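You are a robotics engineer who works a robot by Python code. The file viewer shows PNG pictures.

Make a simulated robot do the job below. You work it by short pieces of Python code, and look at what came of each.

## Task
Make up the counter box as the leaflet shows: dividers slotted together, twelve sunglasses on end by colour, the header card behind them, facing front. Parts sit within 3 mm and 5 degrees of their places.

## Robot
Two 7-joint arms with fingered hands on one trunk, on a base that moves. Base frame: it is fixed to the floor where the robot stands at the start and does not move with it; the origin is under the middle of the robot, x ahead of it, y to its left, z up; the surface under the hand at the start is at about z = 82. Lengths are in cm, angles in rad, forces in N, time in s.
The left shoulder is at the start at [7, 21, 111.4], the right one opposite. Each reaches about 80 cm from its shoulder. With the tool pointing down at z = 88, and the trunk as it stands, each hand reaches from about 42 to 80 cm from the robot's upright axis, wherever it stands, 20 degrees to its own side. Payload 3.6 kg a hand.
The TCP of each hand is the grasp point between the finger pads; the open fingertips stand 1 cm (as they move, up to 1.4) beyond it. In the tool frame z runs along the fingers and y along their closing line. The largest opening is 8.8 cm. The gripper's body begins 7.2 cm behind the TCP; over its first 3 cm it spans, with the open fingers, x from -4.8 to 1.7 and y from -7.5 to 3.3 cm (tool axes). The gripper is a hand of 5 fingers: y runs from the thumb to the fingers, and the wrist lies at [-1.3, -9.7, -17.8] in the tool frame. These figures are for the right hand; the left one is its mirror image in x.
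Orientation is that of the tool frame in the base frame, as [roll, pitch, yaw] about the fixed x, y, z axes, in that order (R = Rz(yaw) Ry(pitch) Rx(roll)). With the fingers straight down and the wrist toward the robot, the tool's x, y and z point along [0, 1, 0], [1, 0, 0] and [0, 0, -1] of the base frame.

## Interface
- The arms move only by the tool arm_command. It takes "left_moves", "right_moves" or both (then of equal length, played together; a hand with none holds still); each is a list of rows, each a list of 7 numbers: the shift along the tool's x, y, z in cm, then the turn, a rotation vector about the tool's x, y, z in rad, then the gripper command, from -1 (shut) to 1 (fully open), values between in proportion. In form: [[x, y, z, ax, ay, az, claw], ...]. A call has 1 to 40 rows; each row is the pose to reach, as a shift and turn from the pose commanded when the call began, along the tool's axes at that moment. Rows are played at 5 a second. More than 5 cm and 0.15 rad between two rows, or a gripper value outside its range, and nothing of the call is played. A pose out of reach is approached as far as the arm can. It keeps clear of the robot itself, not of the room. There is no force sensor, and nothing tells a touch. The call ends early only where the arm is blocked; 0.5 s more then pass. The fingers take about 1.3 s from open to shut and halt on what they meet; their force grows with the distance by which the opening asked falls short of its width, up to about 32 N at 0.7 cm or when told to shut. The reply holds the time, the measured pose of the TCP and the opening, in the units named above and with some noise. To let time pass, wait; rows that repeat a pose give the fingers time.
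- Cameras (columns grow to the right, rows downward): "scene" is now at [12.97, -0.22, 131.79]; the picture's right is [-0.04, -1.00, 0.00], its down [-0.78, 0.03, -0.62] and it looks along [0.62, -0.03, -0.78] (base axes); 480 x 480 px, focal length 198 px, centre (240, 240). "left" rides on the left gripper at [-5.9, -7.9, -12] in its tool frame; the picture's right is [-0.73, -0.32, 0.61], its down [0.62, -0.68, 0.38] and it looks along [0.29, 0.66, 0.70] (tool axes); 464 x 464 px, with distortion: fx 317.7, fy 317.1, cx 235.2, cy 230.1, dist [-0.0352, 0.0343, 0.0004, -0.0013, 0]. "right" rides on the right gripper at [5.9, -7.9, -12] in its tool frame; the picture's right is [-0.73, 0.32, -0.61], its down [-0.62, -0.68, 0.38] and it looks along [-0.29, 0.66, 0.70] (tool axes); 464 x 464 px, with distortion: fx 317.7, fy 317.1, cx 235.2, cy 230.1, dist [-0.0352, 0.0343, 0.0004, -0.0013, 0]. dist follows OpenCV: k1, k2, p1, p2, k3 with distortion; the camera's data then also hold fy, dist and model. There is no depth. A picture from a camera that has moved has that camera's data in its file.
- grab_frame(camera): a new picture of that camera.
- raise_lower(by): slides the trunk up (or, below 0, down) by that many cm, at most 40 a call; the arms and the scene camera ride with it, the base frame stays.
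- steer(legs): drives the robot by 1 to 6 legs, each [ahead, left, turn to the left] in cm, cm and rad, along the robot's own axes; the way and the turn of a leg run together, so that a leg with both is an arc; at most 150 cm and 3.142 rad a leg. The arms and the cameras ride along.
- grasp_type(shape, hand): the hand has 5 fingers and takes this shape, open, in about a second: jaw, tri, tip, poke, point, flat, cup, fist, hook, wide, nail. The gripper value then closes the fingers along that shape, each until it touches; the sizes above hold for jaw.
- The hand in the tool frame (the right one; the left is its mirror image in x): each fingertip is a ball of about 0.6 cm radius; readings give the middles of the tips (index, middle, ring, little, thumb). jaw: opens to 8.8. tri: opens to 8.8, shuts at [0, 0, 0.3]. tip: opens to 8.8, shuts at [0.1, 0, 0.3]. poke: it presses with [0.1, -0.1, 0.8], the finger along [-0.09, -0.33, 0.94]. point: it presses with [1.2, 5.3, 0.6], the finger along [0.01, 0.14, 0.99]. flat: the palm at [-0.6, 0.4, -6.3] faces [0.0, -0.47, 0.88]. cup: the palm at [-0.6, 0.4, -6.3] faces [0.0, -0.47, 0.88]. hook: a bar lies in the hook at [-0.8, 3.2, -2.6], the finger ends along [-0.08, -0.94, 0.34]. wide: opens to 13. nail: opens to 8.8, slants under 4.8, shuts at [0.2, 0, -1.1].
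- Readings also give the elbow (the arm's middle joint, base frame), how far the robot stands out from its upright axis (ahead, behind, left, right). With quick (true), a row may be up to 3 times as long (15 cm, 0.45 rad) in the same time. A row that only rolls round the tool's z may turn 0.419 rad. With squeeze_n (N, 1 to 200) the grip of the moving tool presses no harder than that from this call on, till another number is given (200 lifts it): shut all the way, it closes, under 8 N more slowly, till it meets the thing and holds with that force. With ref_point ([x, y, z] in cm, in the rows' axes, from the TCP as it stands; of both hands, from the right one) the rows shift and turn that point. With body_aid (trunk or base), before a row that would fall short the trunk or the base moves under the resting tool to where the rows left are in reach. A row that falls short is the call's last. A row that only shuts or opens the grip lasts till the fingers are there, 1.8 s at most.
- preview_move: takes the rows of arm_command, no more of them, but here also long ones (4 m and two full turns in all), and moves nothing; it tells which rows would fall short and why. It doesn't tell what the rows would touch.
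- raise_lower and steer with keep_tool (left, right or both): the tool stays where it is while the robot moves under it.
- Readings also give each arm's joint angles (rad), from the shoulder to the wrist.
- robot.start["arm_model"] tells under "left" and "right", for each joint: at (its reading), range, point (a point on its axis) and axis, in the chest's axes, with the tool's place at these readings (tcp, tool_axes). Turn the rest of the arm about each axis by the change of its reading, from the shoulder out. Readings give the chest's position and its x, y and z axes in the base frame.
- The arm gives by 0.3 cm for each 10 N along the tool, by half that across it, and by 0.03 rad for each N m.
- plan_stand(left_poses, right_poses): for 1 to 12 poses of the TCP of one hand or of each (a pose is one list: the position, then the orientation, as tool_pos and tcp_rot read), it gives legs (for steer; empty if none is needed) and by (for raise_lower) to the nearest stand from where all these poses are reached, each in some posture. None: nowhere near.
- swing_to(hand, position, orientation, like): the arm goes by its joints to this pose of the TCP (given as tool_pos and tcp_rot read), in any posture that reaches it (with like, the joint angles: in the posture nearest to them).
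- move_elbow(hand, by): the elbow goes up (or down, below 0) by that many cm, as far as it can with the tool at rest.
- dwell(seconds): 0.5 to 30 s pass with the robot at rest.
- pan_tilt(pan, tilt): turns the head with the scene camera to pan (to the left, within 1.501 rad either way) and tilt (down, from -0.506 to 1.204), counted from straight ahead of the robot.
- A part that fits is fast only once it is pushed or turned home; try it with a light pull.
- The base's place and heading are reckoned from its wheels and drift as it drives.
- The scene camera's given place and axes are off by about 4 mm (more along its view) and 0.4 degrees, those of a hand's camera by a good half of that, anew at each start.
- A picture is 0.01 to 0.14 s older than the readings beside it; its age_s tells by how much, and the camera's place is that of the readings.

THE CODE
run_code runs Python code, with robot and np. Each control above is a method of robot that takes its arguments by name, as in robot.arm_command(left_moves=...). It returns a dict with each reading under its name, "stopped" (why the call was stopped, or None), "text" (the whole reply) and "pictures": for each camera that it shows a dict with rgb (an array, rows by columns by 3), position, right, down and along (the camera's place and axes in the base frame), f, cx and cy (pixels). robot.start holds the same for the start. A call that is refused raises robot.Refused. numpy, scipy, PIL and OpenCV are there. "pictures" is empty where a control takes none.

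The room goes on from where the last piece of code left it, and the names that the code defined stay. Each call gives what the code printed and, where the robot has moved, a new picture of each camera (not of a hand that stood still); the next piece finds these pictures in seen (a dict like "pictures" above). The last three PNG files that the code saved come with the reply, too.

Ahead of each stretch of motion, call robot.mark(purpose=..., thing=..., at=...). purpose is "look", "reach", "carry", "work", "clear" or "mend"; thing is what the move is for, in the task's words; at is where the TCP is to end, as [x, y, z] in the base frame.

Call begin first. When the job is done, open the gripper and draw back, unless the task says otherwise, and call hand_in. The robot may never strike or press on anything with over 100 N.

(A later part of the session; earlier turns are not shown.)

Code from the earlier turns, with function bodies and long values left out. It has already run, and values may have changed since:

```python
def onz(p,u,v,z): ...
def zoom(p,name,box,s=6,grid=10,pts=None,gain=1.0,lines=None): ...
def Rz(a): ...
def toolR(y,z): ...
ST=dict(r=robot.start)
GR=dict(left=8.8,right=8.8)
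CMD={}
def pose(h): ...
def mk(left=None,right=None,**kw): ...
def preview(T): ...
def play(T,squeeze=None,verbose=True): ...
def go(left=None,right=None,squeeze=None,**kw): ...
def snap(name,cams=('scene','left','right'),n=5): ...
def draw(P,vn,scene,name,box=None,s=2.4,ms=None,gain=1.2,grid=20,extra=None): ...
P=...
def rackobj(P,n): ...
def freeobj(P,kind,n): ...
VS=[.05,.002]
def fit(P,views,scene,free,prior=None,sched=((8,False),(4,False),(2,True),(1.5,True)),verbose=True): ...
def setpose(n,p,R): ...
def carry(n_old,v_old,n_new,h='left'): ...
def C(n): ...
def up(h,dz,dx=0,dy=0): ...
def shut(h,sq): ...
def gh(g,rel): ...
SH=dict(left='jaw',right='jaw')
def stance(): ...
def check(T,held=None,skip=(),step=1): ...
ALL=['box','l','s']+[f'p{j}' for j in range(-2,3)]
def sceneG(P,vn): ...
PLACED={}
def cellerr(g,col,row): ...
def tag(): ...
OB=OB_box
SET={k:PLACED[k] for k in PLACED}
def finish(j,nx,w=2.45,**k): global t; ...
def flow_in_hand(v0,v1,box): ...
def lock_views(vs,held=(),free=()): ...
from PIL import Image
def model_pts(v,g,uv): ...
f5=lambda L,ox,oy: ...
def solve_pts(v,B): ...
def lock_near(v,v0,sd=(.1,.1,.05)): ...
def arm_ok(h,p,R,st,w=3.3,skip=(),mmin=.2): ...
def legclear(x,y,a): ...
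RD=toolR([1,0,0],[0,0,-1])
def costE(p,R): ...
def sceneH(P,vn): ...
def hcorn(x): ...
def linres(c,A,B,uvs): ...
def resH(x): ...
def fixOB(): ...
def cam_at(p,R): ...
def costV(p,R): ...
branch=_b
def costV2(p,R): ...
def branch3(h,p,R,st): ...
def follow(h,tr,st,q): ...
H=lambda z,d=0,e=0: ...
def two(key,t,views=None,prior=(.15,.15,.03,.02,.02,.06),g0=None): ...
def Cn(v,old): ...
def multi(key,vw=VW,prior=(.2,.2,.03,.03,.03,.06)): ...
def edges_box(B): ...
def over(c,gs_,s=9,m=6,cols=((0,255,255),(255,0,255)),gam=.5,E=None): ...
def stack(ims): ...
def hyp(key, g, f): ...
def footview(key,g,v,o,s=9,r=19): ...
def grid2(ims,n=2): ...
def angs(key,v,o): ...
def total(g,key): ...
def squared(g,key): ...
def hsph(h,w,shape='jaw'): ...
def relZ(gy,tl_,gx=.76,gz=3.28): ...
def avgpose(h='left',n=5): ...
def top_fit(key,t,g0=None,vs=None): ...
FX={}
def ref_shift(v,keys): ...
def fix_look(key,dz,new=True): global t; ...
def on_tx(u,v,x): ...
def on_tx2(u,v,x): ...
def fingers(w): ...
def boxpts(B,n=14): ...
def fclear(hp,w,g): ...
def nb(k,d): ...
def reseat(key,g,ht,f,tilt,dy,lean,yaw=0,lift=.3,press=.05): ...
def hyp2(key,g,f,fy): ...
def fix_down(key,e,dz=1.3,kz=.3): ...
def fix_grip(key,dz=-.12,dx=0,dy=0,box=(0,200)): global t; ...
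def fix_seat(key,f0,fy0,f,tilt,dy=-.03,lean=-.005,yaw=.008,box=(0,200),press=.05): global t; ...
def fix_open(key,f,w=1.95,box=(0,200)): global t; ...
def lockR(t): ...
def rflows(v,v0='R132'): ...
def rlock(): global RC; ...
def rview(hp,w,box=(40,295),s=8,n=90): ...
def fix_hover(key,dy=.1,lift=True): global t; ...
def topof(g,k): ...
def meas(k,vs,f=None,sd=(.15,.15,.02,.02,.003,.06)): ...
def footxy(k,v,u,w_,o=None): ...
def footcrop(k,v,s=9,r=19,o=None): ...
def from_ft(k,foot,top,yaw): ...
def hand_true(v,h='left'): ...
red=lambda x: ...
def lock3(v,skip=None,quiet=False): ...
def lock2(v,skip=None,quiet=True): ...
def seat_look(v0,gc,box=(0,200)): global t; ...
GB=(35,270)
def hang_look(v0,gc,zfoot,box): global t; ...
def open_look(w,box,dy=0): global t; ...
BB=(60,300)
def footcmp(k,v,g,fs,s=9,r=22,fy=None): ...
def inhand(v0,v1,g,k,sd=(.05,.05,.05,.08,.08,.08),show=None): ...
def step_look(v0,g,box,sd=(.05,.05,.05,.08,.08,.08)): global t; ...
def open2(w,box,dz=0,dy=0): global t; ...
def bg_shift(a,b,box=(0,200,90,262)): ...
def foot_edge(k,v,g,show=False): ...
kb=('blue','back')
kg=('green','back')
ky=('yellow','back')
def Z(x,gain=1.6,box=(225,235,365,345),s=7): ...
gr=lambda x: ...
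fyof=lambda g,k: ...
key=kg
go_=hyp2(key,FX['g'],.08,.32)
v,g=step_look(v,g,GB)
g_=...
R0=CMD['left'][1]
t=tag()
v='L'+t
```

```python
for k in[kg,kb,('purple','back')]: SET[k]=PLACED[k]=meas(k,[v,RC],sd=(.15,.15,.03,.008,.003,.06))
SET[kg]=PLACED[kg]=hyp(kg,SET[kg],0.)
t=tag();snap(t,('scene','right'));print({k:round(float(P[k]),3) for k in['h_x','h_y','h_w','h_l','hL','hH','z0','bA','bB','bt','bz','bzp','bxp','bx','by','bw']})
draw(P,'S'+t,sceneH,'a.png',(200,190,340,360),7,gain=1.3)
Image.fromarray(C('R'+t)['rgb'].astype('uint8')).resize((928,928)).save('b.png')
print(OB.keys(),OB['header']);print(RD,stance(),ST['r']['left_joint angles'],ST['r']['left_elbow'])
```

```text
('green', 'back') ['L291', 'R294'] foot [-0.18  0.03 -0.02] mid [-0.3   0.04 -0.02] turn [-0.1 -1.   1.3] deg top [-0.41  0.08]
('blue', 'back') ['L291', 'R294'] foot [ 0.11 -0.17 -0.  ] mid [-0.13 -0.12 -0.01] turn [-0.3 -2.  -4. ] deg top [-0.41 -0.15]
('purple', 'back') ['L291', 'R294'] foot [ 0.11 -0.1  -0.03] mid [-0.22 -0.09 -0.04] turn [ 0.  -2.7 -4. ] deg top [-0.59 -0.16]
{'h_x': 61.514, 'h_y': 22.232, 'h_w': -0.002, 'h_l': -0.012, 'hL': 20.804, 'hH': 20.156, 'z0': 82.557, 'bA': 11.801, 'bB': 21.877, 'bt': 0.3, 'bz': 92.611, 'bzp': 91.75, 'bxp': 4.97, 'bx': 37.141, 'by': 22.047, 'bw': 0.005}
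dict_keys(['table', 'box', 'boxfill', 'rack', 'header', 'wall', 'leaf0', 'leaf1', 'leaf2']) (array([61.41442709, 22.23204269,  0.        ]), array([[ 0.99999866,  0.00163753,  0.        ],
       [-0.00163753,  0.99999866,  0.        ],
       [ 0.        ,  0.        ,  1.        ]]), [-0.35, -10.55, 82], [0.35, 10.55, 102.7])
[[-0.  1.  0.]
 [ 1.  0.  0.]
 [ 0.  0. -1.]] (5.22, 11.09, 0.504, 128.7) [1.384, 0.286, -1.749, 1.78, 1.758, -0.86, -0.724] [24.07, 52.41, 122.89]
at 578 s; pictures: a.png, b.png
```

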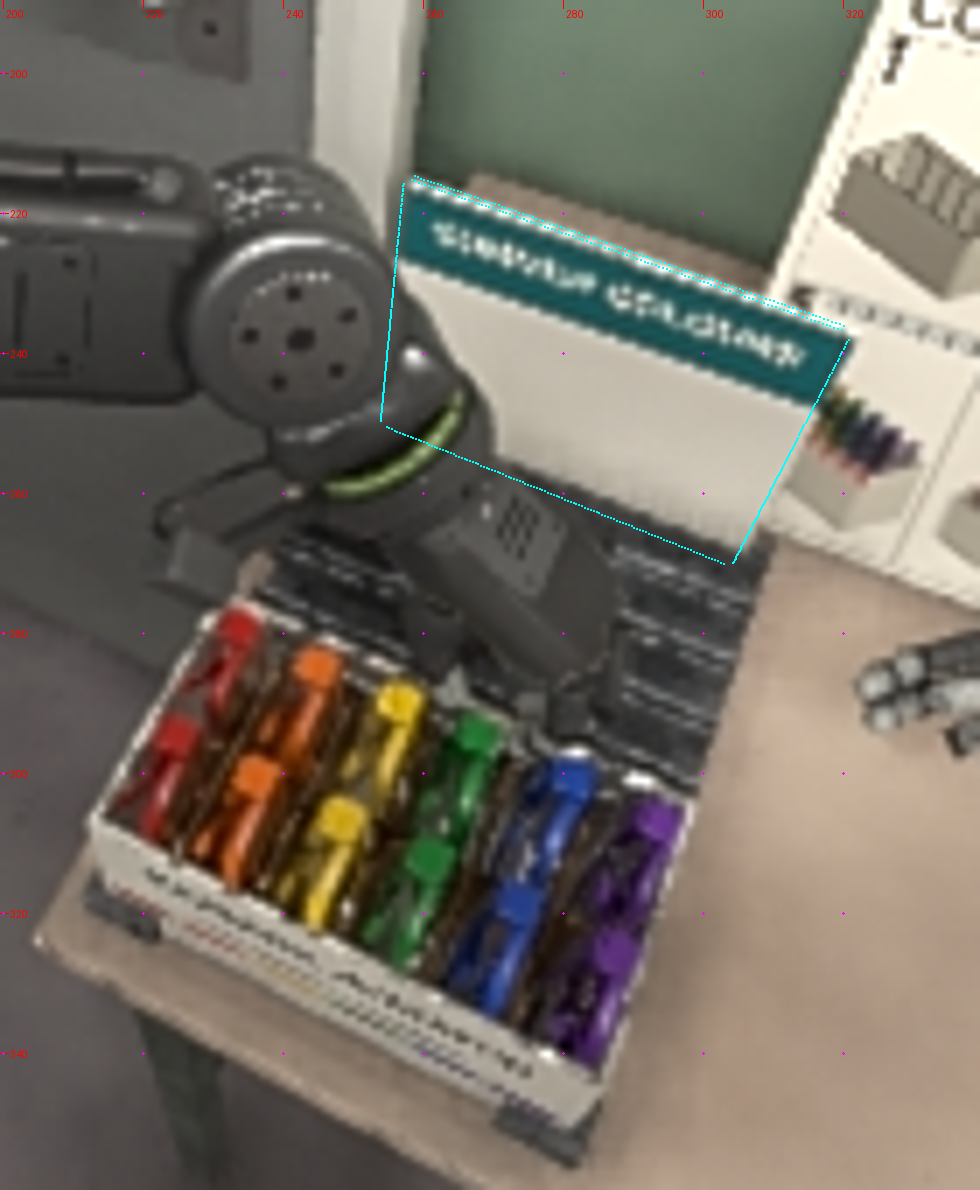

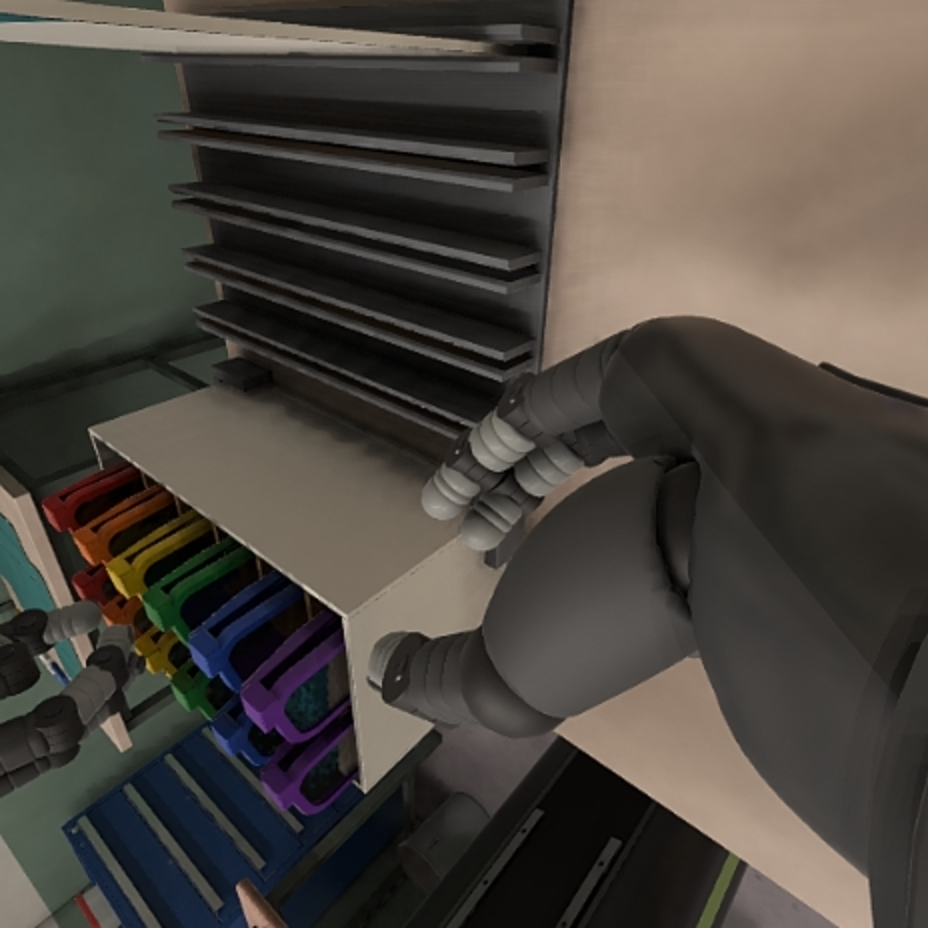

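```python
import inspect
print(CMD,GR,SH)
print({k:P[k] for k in P if k.startswith('h')})
print(OB.keys())
t=tag();snap(t);print(t)
Image.fromarray(C('S'+t)['rgb'].astype('uint8')).resize((960,960),Image.BICUBIC).save('s.png')
Image.fromarray(C('R'+t)['rgb'].astype('uint8')).resize((928,928),Image.BICUBIC).save('r.png')
Image.fromarray(C('L'+t)['rgb'].astype('uint8')).resize((928,928),Image.BICUBIC).save('l.png')
```

```text
{'left': (array([40.23683537, 20.04624131, 98.67528716]), array([[ 0.99999212,  0.0036474 , -0.00156717],
       [ 0.0036557 , -0.99997913,  0.00532629],
       [-0.00154771, -0.00533198, -0.99998459]])), 'right': (array([50.46261762,  4.51737142, 94.58178348]), array([[ 0.66346713,  0.24942518, -0.70540658],
       [ 0.62468622,  0.33423638,  0.70572882],
       [ 0.41179908, -0.90888565,  0.06594238]]))} {'left': 1.8, 'right': 3.2} {'left': 'tri', 'right': 'tri'}
{'hL': np.float64(20.80394428874748), 'hH': np.float64(20.156381668489065), 'ht': 0.3, 'h_x': np.float64(61.51442708617643), 'h_y': np.float64(22.232042688193935), 'h_w': np.float64(-0.0016375334568403906), 'h_l': np.float64(-0.011543228522919773)}
dict_keys(['table', 'box', 'boxfill', 'rack', 'header', 'wall', 'leaf0', 'leaf1', 'leaf2'])
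296
at 578 s; pictures: s.png, r.png, l.png
```

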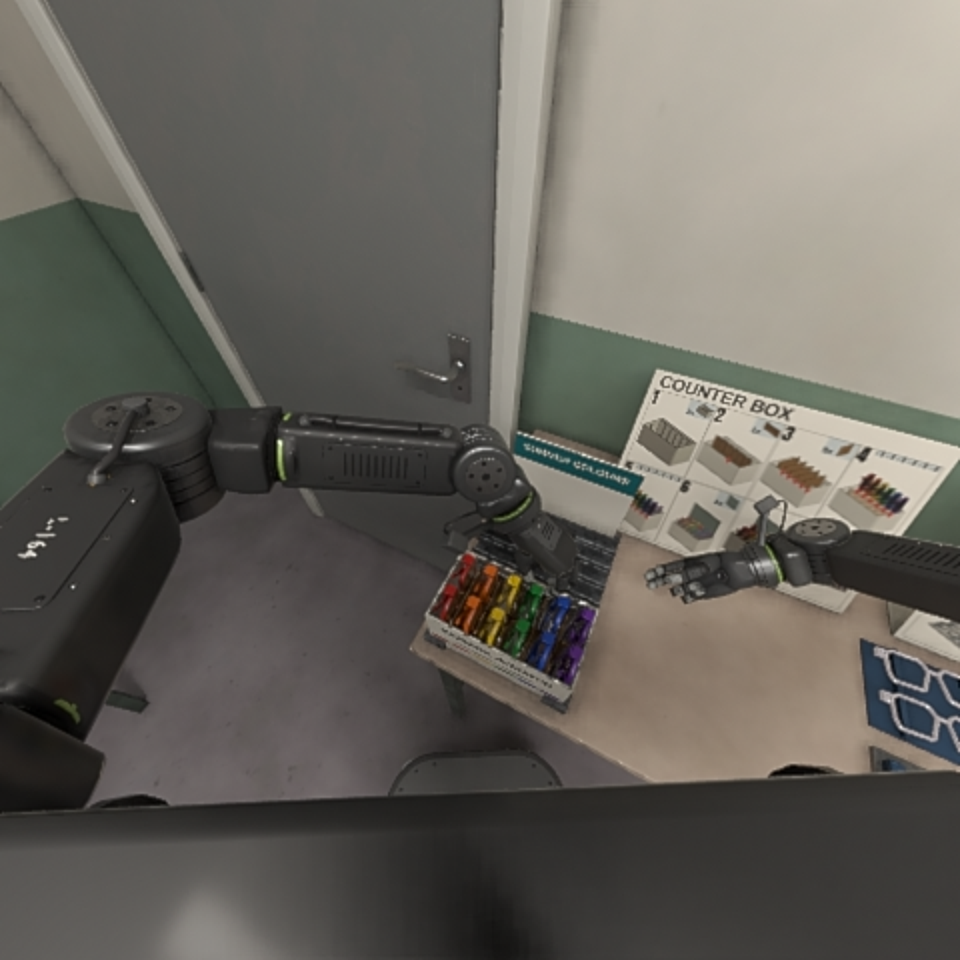

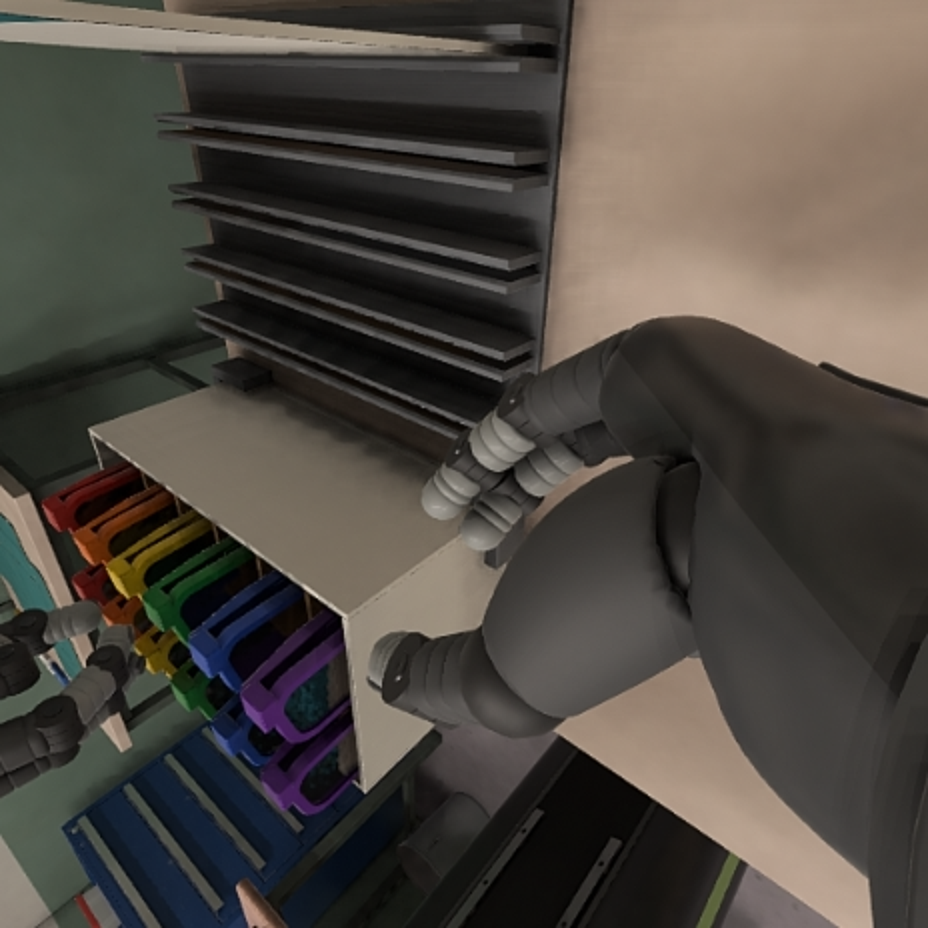

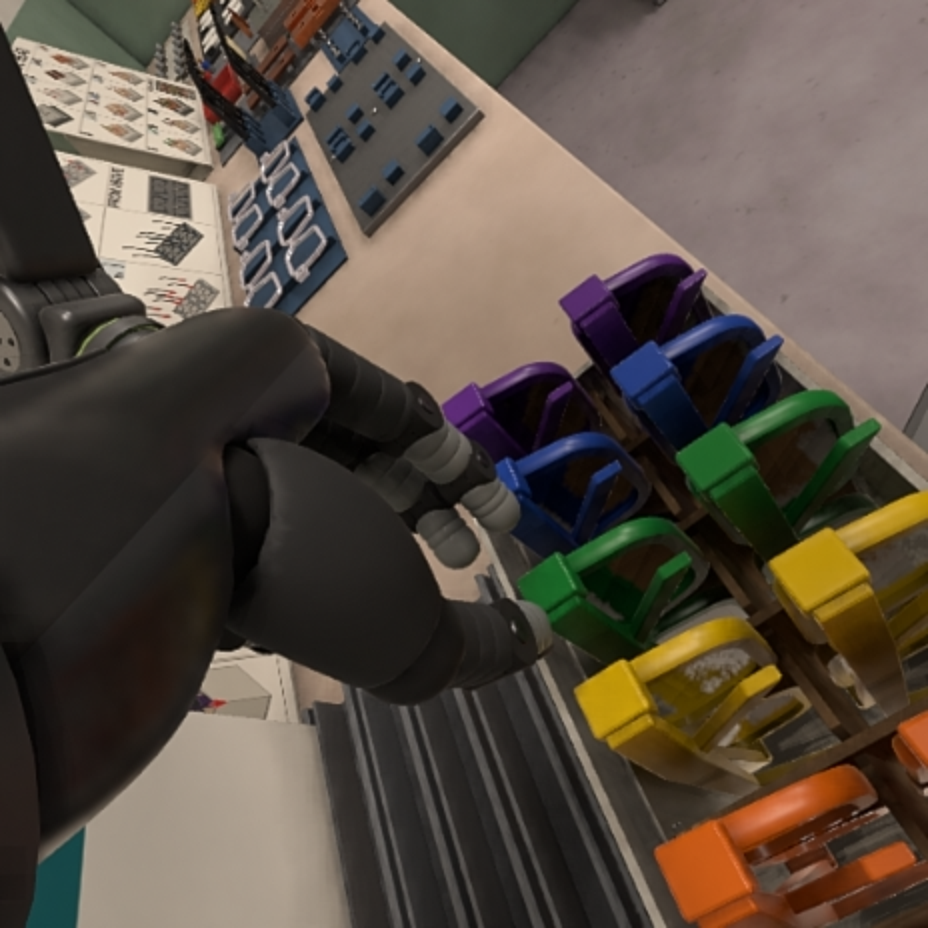

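```python
lock_views(['R296'])
def sceneGH(P,vn):
    o=sceneG(P,vn);o['h']=rackobj(P,'h');return o
draw(P,'R296',sceneGH,'r.png',(0,0,320,420),3)
draw(P,'L296',sceneGH,'l.png',(0,300,240,464),4)
draw(P,'S296',sceneGH,'s.png',(200,195,340,365),6)
print(OB['header'],OB['wall'],OB['rack'])
```

```text
R296 [-0.06  0.14  0.08] [-0.003 -0.001 -0.003] [82, 85, 84, 82, 85, 85, 85]
(array([61.41442709, 22.23204269,  0.        ]), array([[ 0.99999866,  0.00163753,  0.        ],
       [-0.00163753,  0.99999866,  0.        ],
       [ 0.        ,  0.        ,  1.        ]]), [-0.35, -10.55, 82], [0.35, 10.55, 102.7]) (array([85.13181599, 23.11889648,  0.        ]), array([[ 0.99998872, -0.00475076,  0.        ],
       [ 0.00475076,  0.99998872,  0.        ],
       [ 0.        ,  0.        ,  1.        ]]), [0, -200, 0], [10, 200, 250]) (array([54.25738847, 21.79991005,  0.        ]), array([[ 0.99998872, -0.00475076,  0.        ],
       [ 0.00475076,  0.99998872,  0.        ],
       [ 0.        ,  0.        ,  1.        ]]), [-8.5, -11.5, 82], [8.5, 11.5, 85])
at 578 s; pictures: r.png, l.png, s.png
```

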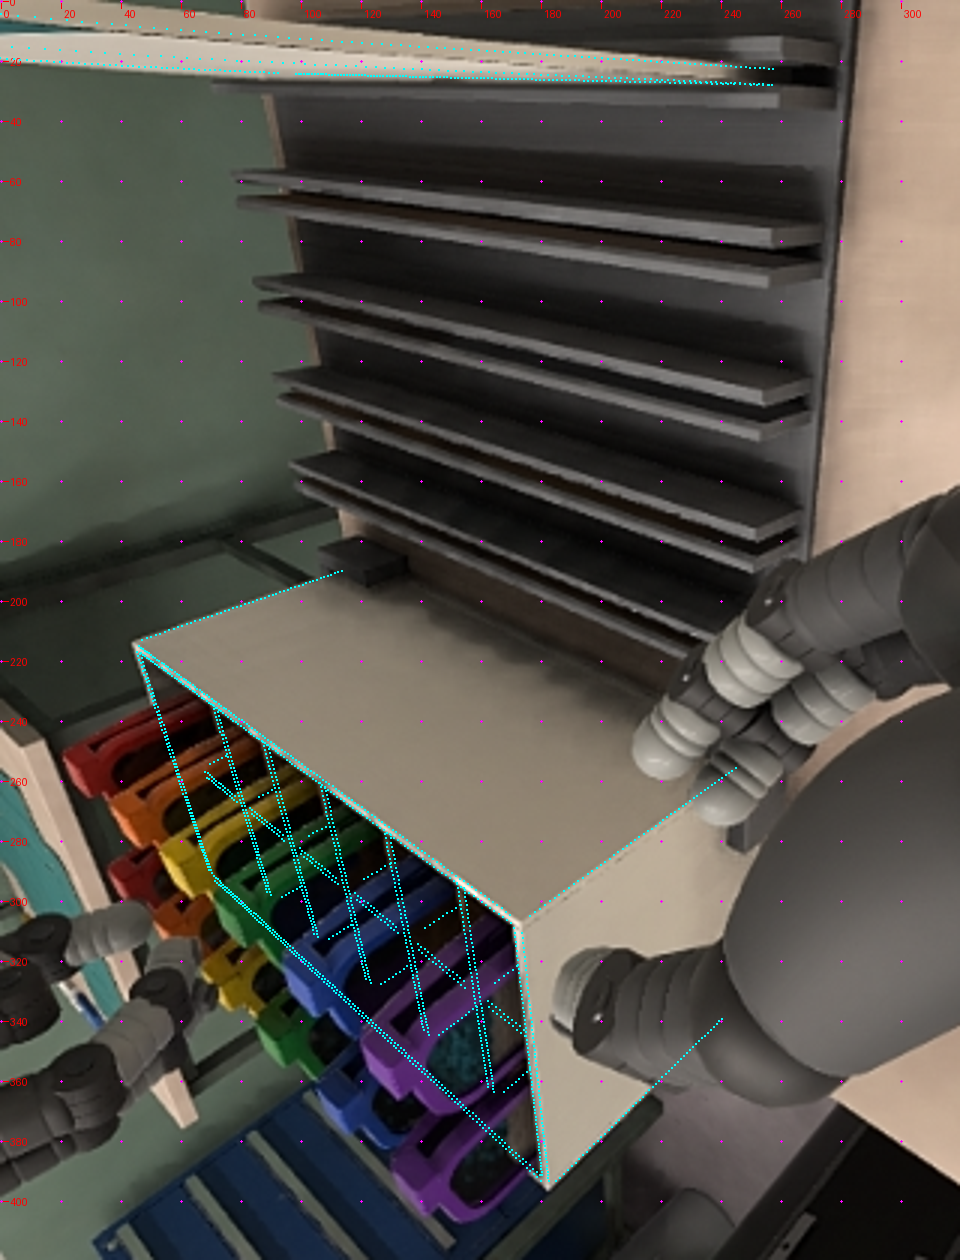

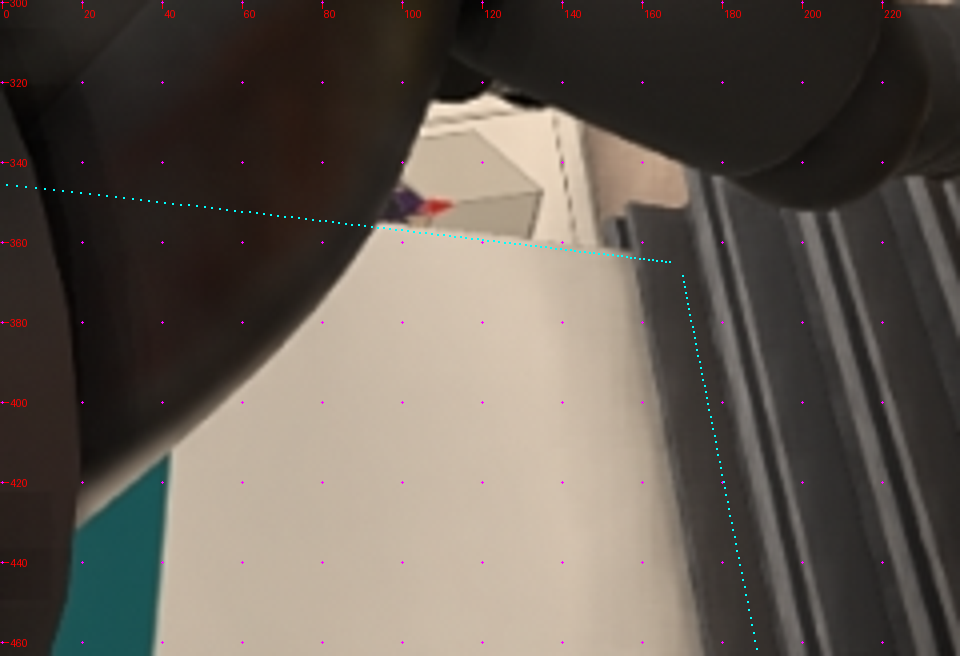

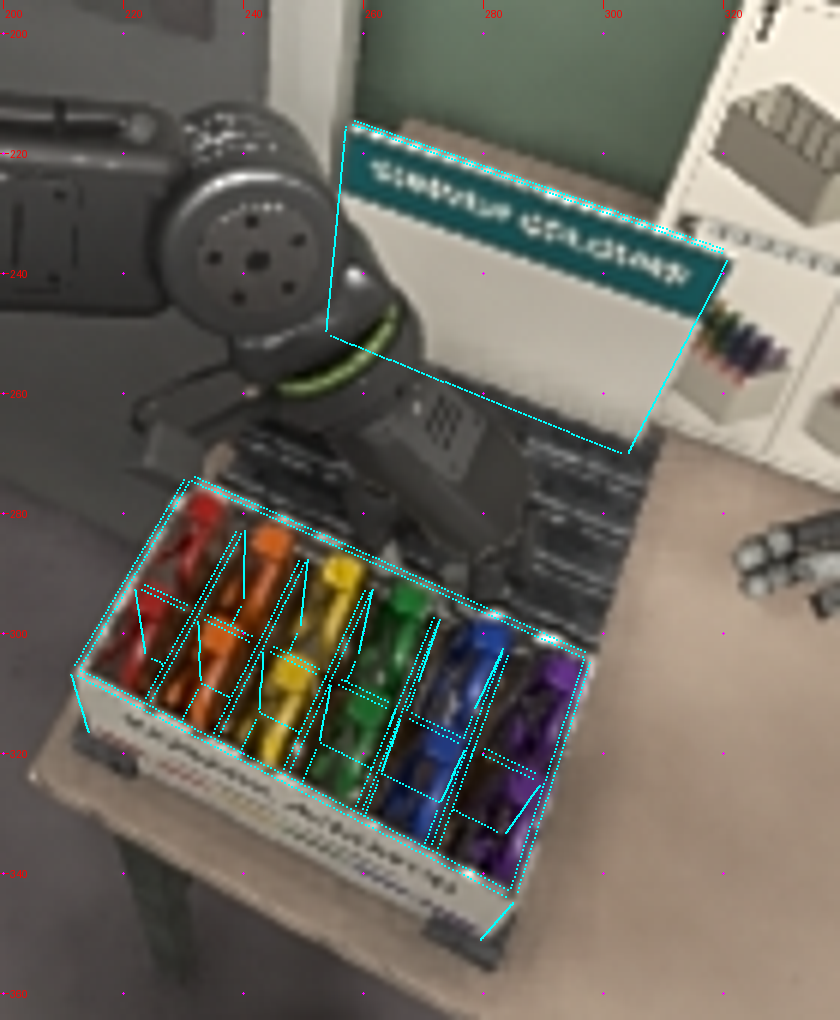

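```python
RD=toolR([1,0,0],[0,0,-1])
RH=Rz(P['bw'])@RD
hp0=rackobj(P,'h');htop=hp0['p']+hp0['R']@[0,0,P['hH']];print(htop)
OB['gl']=(np.array([P['bx'],P['by'],0]),Rz(P['bw']),[-5.8,-10.8,82],[4.6,10.8,96.4])
pre=np.r_[htop[:2],105.2]
T=mk(left=[dict(p=up('left',4.5,1.0,0),w=2.4,R=Rz(.15)@CMD['left'][1]),dict(p=[50,21.5,107.5],R=Rz(-.55)@RD),dict(p=[60.5,22.2,107.2],R=Rz(-.05)@RD),dict(p=pre,R=RD,v=10)],win=.6)
check(T);preview(T)
st=stance()
for p in ([61.3,22.2,101.4],[61.3,22.2,108],[52,22.2,113.3],[43.5,22.1,113.3],[42.5,22.1,108],[42.5,22.1,101.2]):
    m,q,e=branch('left',p,RD,st);print(p,round(m,2),q.round(2),e.round(1))
print(np.round(ST['r']['left_fingertips'],2))
```

```text
[ 61.28176285  22.23242368 102.71226636]
17 rows {'left env': (1.75, 'boxfill:5', 0), 'left margin': (0.33, '', 15), 'hands': (14.64, '', 0)}
17 rows: every row is in reach
left fingertips at the last pose, as now bent (base frame): [[62.9, 21.4, 104.8], [62.8, 22.9, 104.8], [60.7, 24.2, 109.9], [60.6, 25.2, 110.4], [59.7, 22.1, 104.9]]
[61.3, 22.2, 101.4] 0.33 [ 1.41 -0.07 -1.67  1.24  0.91 -1.03  1.01] [ 30.   42.7 123.5]
[61.3, 22.2, 108] 0.33 [ 1.62 -0.07 -1.73  1.29  1.11 -1.04  1.03] [ 30.3  43.1 129.7]
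[52, 22.2, 113.3] 0.43 [ 1.99  0.08 -1.91  1.78  1.26 -0.98  1.38] [ 26.4  46.2 140.3]
[43.5, 22.1, 113.3] 0.38 [ 2.19  0.13 -1.99  2.13  1.21 -0.94  1.69] [ 23.2  46.4 145.6]
[42.5, 22.1, 108] 0.34 [ 2.09  0.08 -2.09  2.17  1.01 -0.95  1.86] [ 25.3  45.9 142.9]
[42.5, 22.1, 101.2] 0.35 [ 1.95 -0.   -2.21  2.12  0.78 -0.96  2.01] [ 28.   44.8 138.3]
[[-0.69  1.61  0.45]
 [ 0.74  1.47  0.34]
 [ 2.13 -0.54 -4.68]
 [ 3.17 -0.72 -5.19]
 [ 0.01 -1.59  0.33]]
at 578 s; pictures: scene
```

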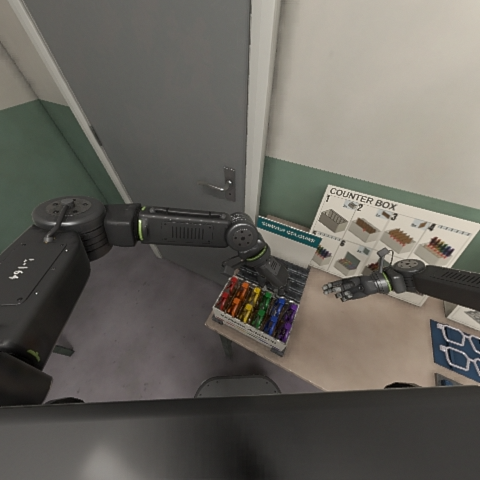

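```python
robot.mark(purpose='reach',thing='header card',at=[61.3,22.2,101.4])
play(T)
t=tag();snap(t);print(t)
draw(P,'L'+t,sceneGH,'l.png',None,2)
draw(P,'S'+t,sceneGH,'s.png',(200,165,340,365),5)
print(np.round(ST['r']['left_fingertips'],2))
```

```text
left at [ 61.4   22.06 105.2 ] err [ 0.12 -0.17  0.  ] [-0.002 -0.001 -0.003] w 2.05 q [1.51, -0.07, -1.69, 1.28, 0.99, -1.05, 1.03]
297
[[-0.7   1.66  0.37]
 [ 0.82  1.83  0.33]
 [ 2.13 -0.54 -4.68]
 [ 3.17 -0.72 -5.19]
 [ 0.02 -1.85  0.31]]
at 582 s; pictures: scene, left, l.png, s.png
```

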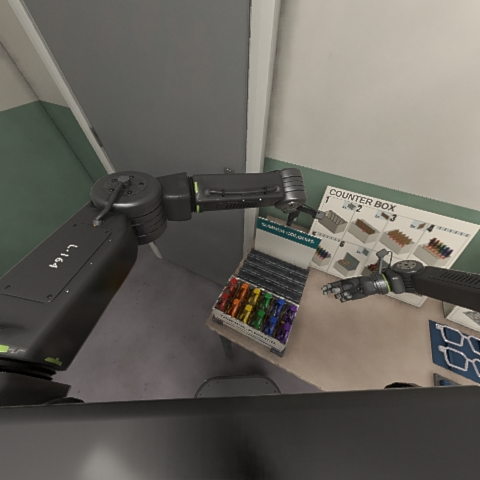

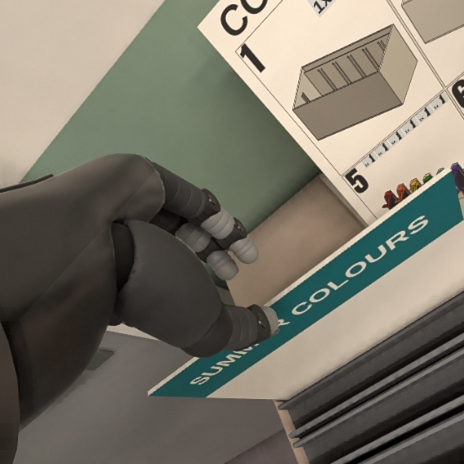

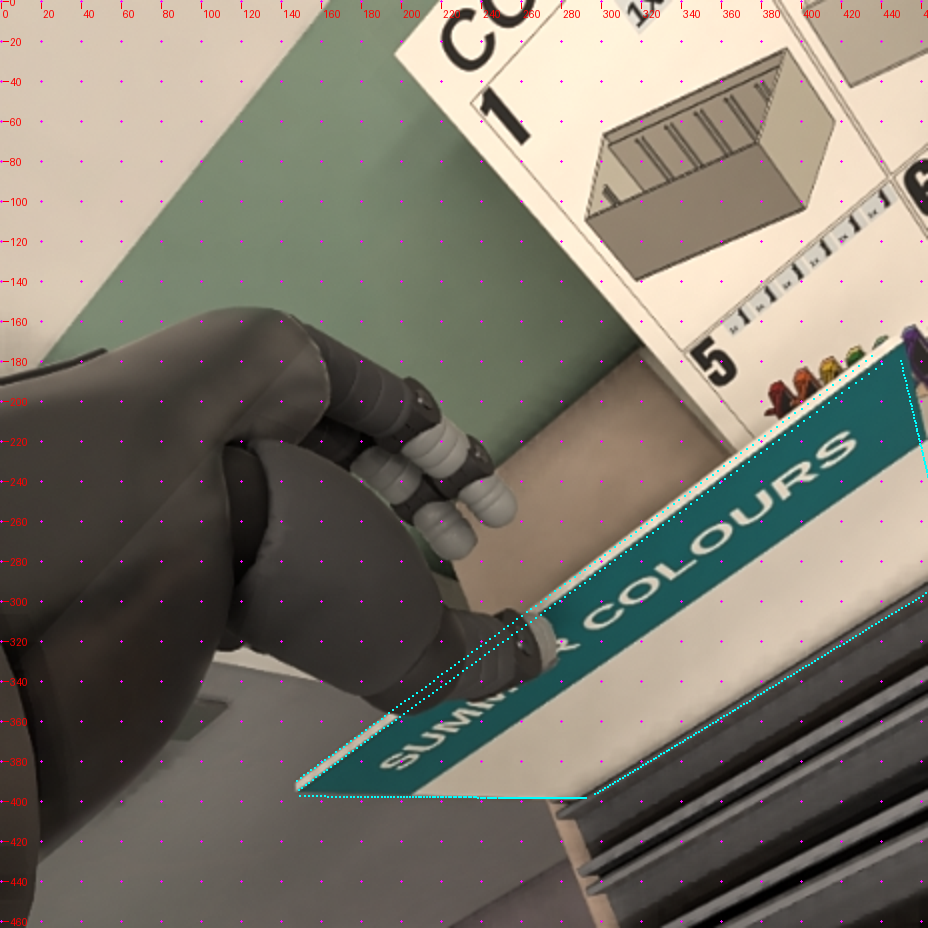

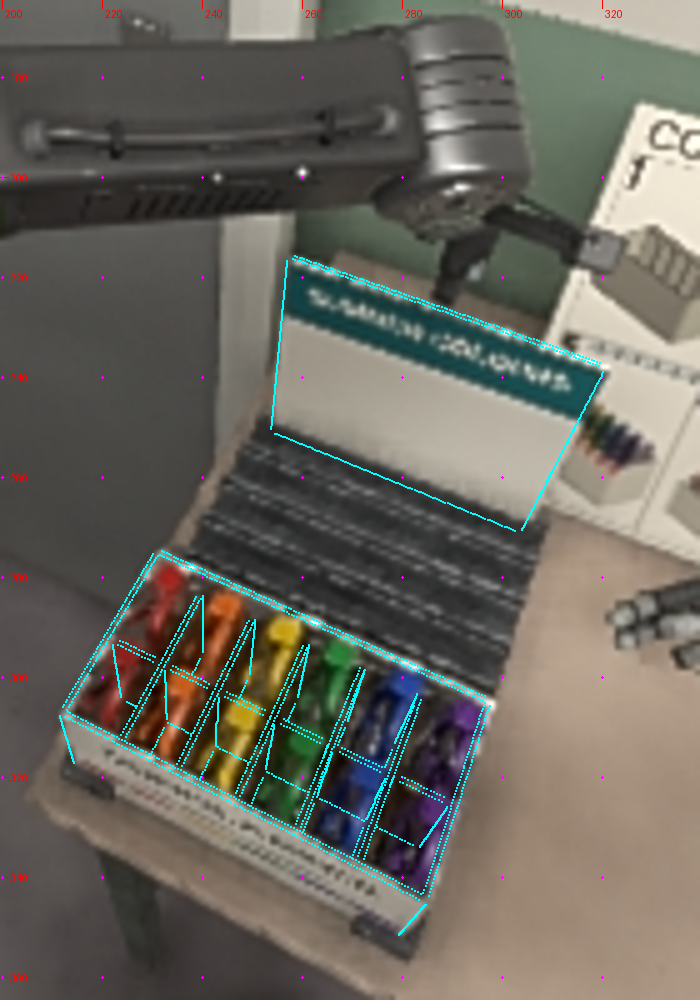

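```python
print(ALL,VS)
zoom(C('L297'),'a.png',(420,150,464,230),10,gain=1.1)
zoom(C('L297'),'b.png',(135,365,205,410),10,gain=1.2)
zoom(C('L297'),'c.png',(240,375,310,420),10,gain=1.2)
```

```text
['box', 'l', 's', 'p-2', 'p-1', 'p0', 'p1', 'p2'] [0.06, 0.0025]
at 582 s; pictures: a.png, b.png, c.png
```

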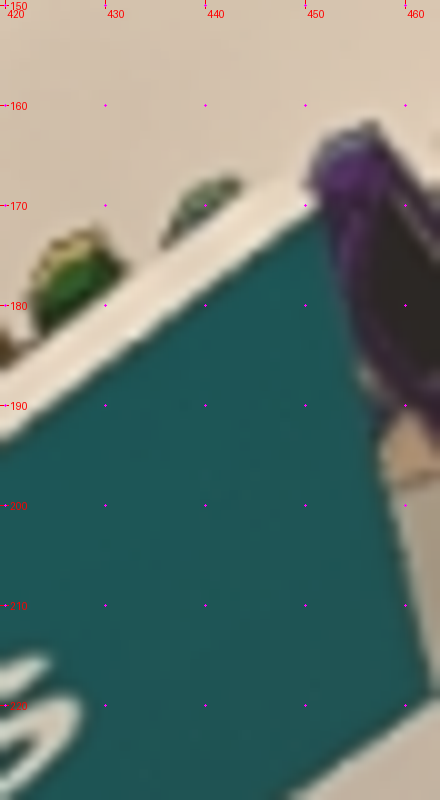

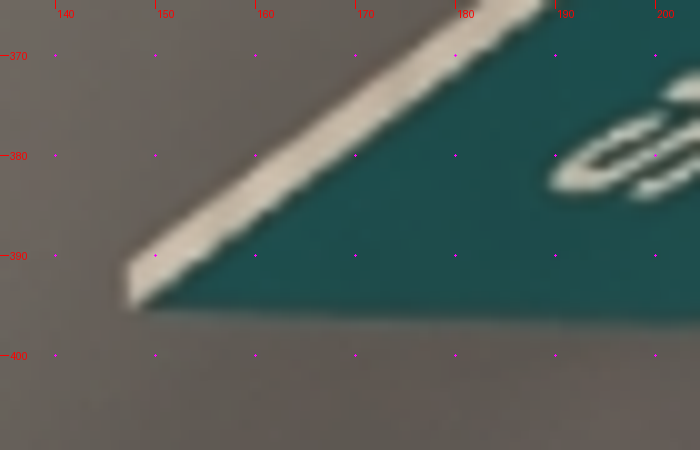

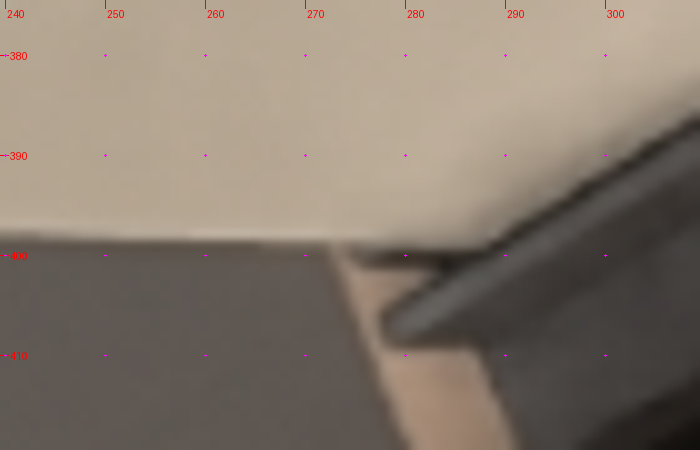

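```python
c=C('L297')
for z in (102.5,102.6,102.7,102.8,102.9):
    a=onz(c,(147.6,395.2),z);b=onz(c,(451.3,169.9),z);a2=onz(c,(147.3,390.6),z)
    print(z,a.round(2),b.round(2),a2.round(2),'len',np.linalg.norm(a-b).round(2),'mid',((a+b)/2).round(2))
fit(P,{'L297':['h'],'R296':ALL+['h'],'S297':ALL+['h']},sceneGH,['h_x','h_y','h_w','h_l','hL','hH'],{'R296_%d'%i:(0,.15 if i<3 else .004) for i in range(6)},sched=((5,True),(3,True),(1.5,True),(1.5,True)))
print([round(P[f'L297_{i}'],3) for i in range(6)])
draw(P,'L297',sceneGH,'l.png',(120,150,464,420),3)
hp0=rackobj(P,'h');htop=hp0['p']+hp0['R']@[0,0,P['hH']];print(htop,hand_true('L297'))
```

```text
Traceback (most recent call last):
  File "code385", line 3, in <module>
    a=onz(c,(147.6,395.2),z);b=onz(c,(451.3,169.9),z);a2=onz(c,(147.3,390.6),z)
TypeError: onz() missing 1 required positional argument: 'z'
at 582 s; pictures: none, as the robot has not moved
```

```python
c=C('L297')
for z in (102.5,102.6,102.7,102.8,102.9):
    a=onz(c,147.6,395.2,z);b=onz(c,451.3,169.9,z);a2=onz(c,147.3,390.6,z)
    print(z,a.round(2),b.round(2),a2.round(2),'len',np.linalg.norm(a-b).round(2),'mid',((a+b)/2).round(2))
fit(P,{'L297':['h'],'R296':ALL+['h'],'S297':ALL+['h']},sceneGH,['h_x','h_y','h_w','h_l','hL','hH'],{'R296_%d'%i:(0,.15 if i<3 else .004) for i in range(6)},sched=((5,True),(3,True),(1.5,True),(1.5,True)))
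print([round(P[f'L297_{i}'],3) for i in range(6)])
draw(P,'L297',sceneGH,'l.png',(120,150,464,420),3)
hp0=rackobj(P,'h');htop=hp0['p']+hp0['R']@[0,0,P['hH']];print(htop,hand_true('L297'))
```

```text
102.5 [ 61.28  32.58 102.5 ] [ 61.37  11.52 102.5 ] [ 61.55  32.55 102.5 ] len 21.06 mid [ 61.33  22.05 102.5 ]
102.6 [ 61.22  32.47 102.6 ] [ 61.32  11.55 102.6 ] [ 61.5   32.44 102.6 ] len 20.92 mid [ 61.27  22.01 102.6 ]
102.7 [ 61.17  32.36 102.7 ] [ 61.26  11.59 102.7 ] [ 61.44  32.33 102.7 ] len 20.77 mid [ 61.22  21.97 102.7 ]
102.8 [ 61.12  32.25 102.8 ] [ 61.21  11.62 102.8 ] [ 61.39  32.22 102.8 ] len 20.63 mid [ 61.16  21.94 102.8 ]
102.9 [ 61.06  32.14 102.9 ] [ 61.16  11.65 102.9 ] [ 61.33  32.11 102.9 ] len 20.49 mid [ 61.11  21.9  102.9 ]
{'L297': (154, 0.22), 'R296': (198, 0.39), 'S297': (105, 0.21)}
h_x=61.423(0.055) h_y=22.011(0.081) h_w=0.003(0.002) h_l=-0.008(0.003) hL=20.808(0.104) hH=20.230(0.091)
[np.float64(0.011), np.float64(0.044), np.float64(-0.032), np.float64(0.001), np.float64(-0.0), np.float64(0.0)]
[ 61.2629088   22.01035527 102.78620894] (array([ 61.37986873,  21.9164375 , 105.23216776]), array([[ 0.00377285,  0.99998945,  0.002621  ],
       [ 0.99998436, -0.00376198, -0.00413964],
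       [-0.00412974,  0.00263658, -0.999988  ]]))
at 582 s; pictures: l.png
```

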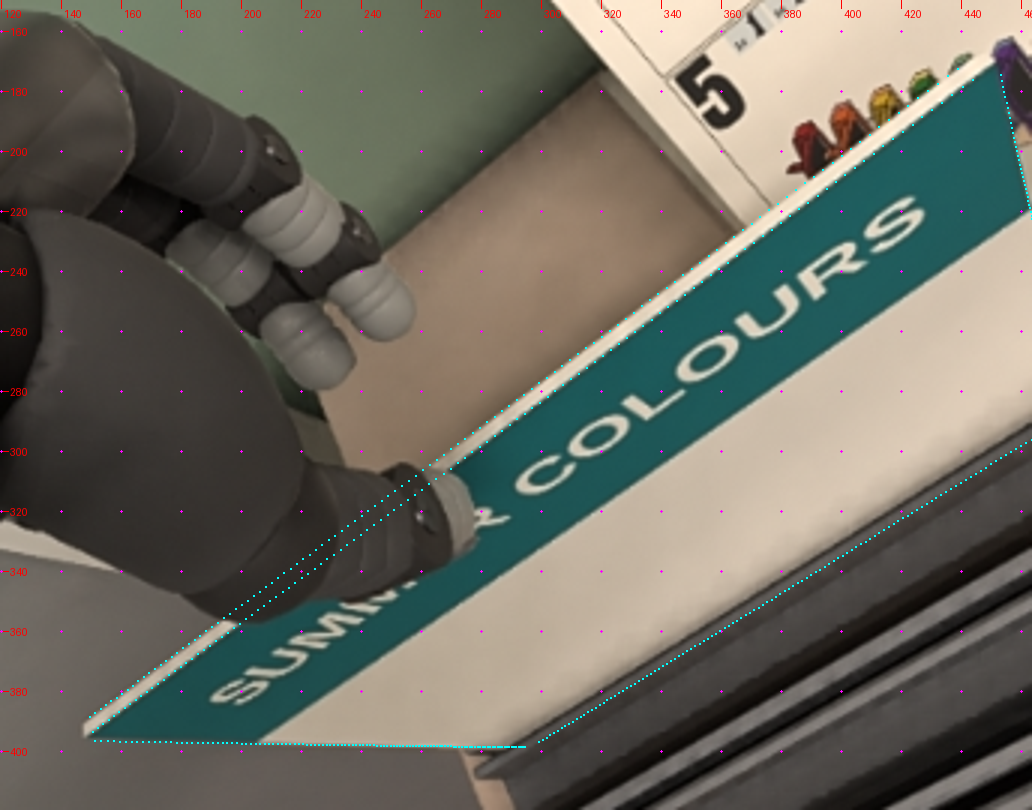

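```python
pg=CMD['left'][0]+[0,0.05,0];pg[2]=101.5
go(left=[dict(p=pg,R=Rz(.004)@RD,v=7,w=1.6)],win=.4)
shut('left',10)
t=tag();snap(t);print(t)
draw(P,'L'+t,sceneGH,'l.png',None,2)
draw(P,'R'+t,sceneGH,'r.png',(0,0,320,120),3)
print(np.round(ST['r']['left_fingertips'],2),ST['r']['left_width'])
```

```text
left at [ 61.38  22.24 101.53] err [ 0.1  -0.04  0.03] [-0.002 -0.001  0.001] w 1.64 q [1.37, -0.07, -1.61, 1.25, 0.85, -1.07, 1.0]
left at [ 61.29  22.14 101.52] err [ 0.01 -0.14  0.02] [-0.     0.     0.004] w 0.0 q [1.36, -0.07, -1.61, 1.25, 0.85, -1.07, 1.0]
298
[[-0.83  0.62  0.31]
 [ 0.75  0.6   0.46]
 [ 2.13 -0.65 -5.09]
 [ 3.04 -0.69 -5.6 ]
 [-0.03 -0.55  0.23]] 0.0
at 585 s; pictures: scene, left, l.png, r.png
```

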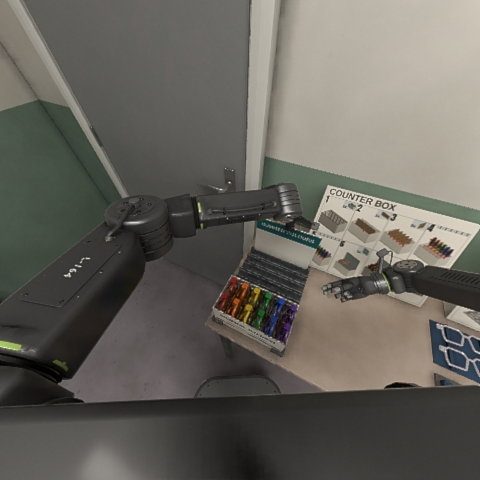

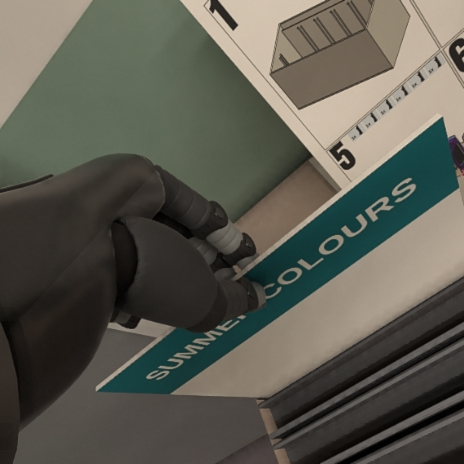

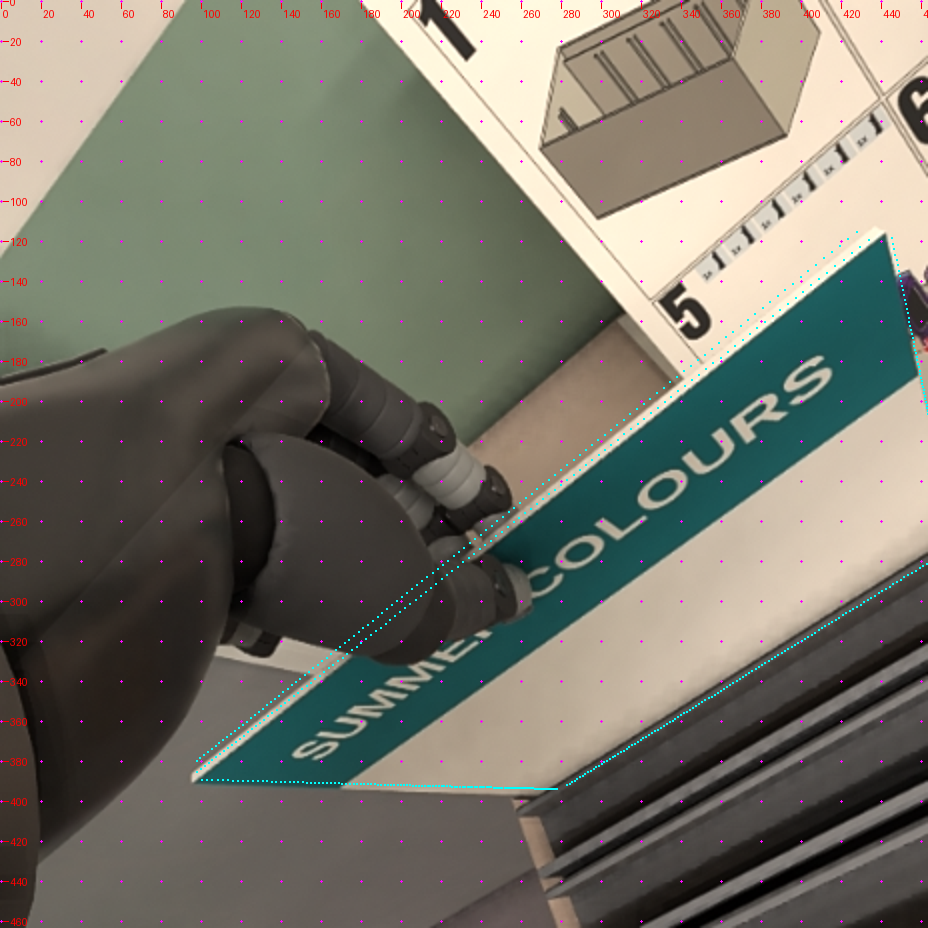

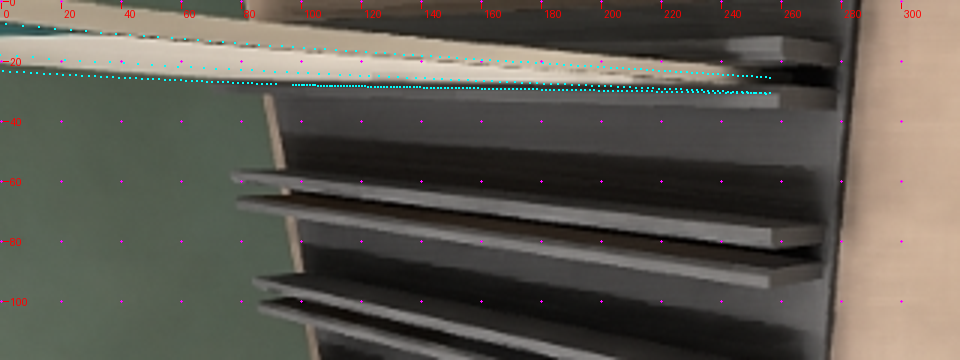

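```python
hp0=rackobj(P,'h');setpose('hd0',hp0['p'],hp0['R'])
robot.mark(purpose='carry',thing='header card',at=[42.4,22.2,101.35])
p0=CMD['left'][0];R0=CMD['left'][1]
T=mk(left=[dict(p=p0+[0,0,4.5],v=7),dict(p=[58.5,22.25,112],v=13),dict(p=[52,22.25,113.6],v=13),dict(p=[46,22.25,113.6],v=12),dict(p=[44.0,22.25,113.2],v=5)],win=.7)
check(T,skip=('header',));preview(T)
play(T)
t=tag();snap(t);print(t)
carry('hd0','L298','hd1')
def sceneHF(n):
    def f(P,vn):
        o=sceneG(P,vn);o['h']=freeobj(P,'h',n);return o
    return f
draw(P,'L'+t,sceneHF('hd1'),'l.png',None,2)
draw(P,'R'+t,sceneHF('hd1'),'r.png',(0,140,260,420),3.5)
draw(P,'S'+t,sceneHF('hd1'),'s.png',(190,165,340,365),5)
```

```text
17 rows {'left env': (11.53, 'leaf0:2', 0), 'left margin': (0.33, '', 0), 'hands': (18.68, '', 0)}
17 rows: every row is in reach
left fingertips at the last pose, as now bent (base frame): [[44.7, 21.3, 112.9], [44.7, 22.9, 112.8], [43.4, 24.2, 118.3], [43.3, 25.1, 118.8], [43.6, 22.1, 113.0]]
left at [ 44.06  22.16 113.12] err [ 0.06 -0.09 -0.08] [-0.     0.     0.004] w 0.0 q [1.92, 0.21, -1.79, 2.12, 1.12, -1.2, 1.58]
299
at 589 s; pictures: scene, left, l.png, r.png, s.png
```

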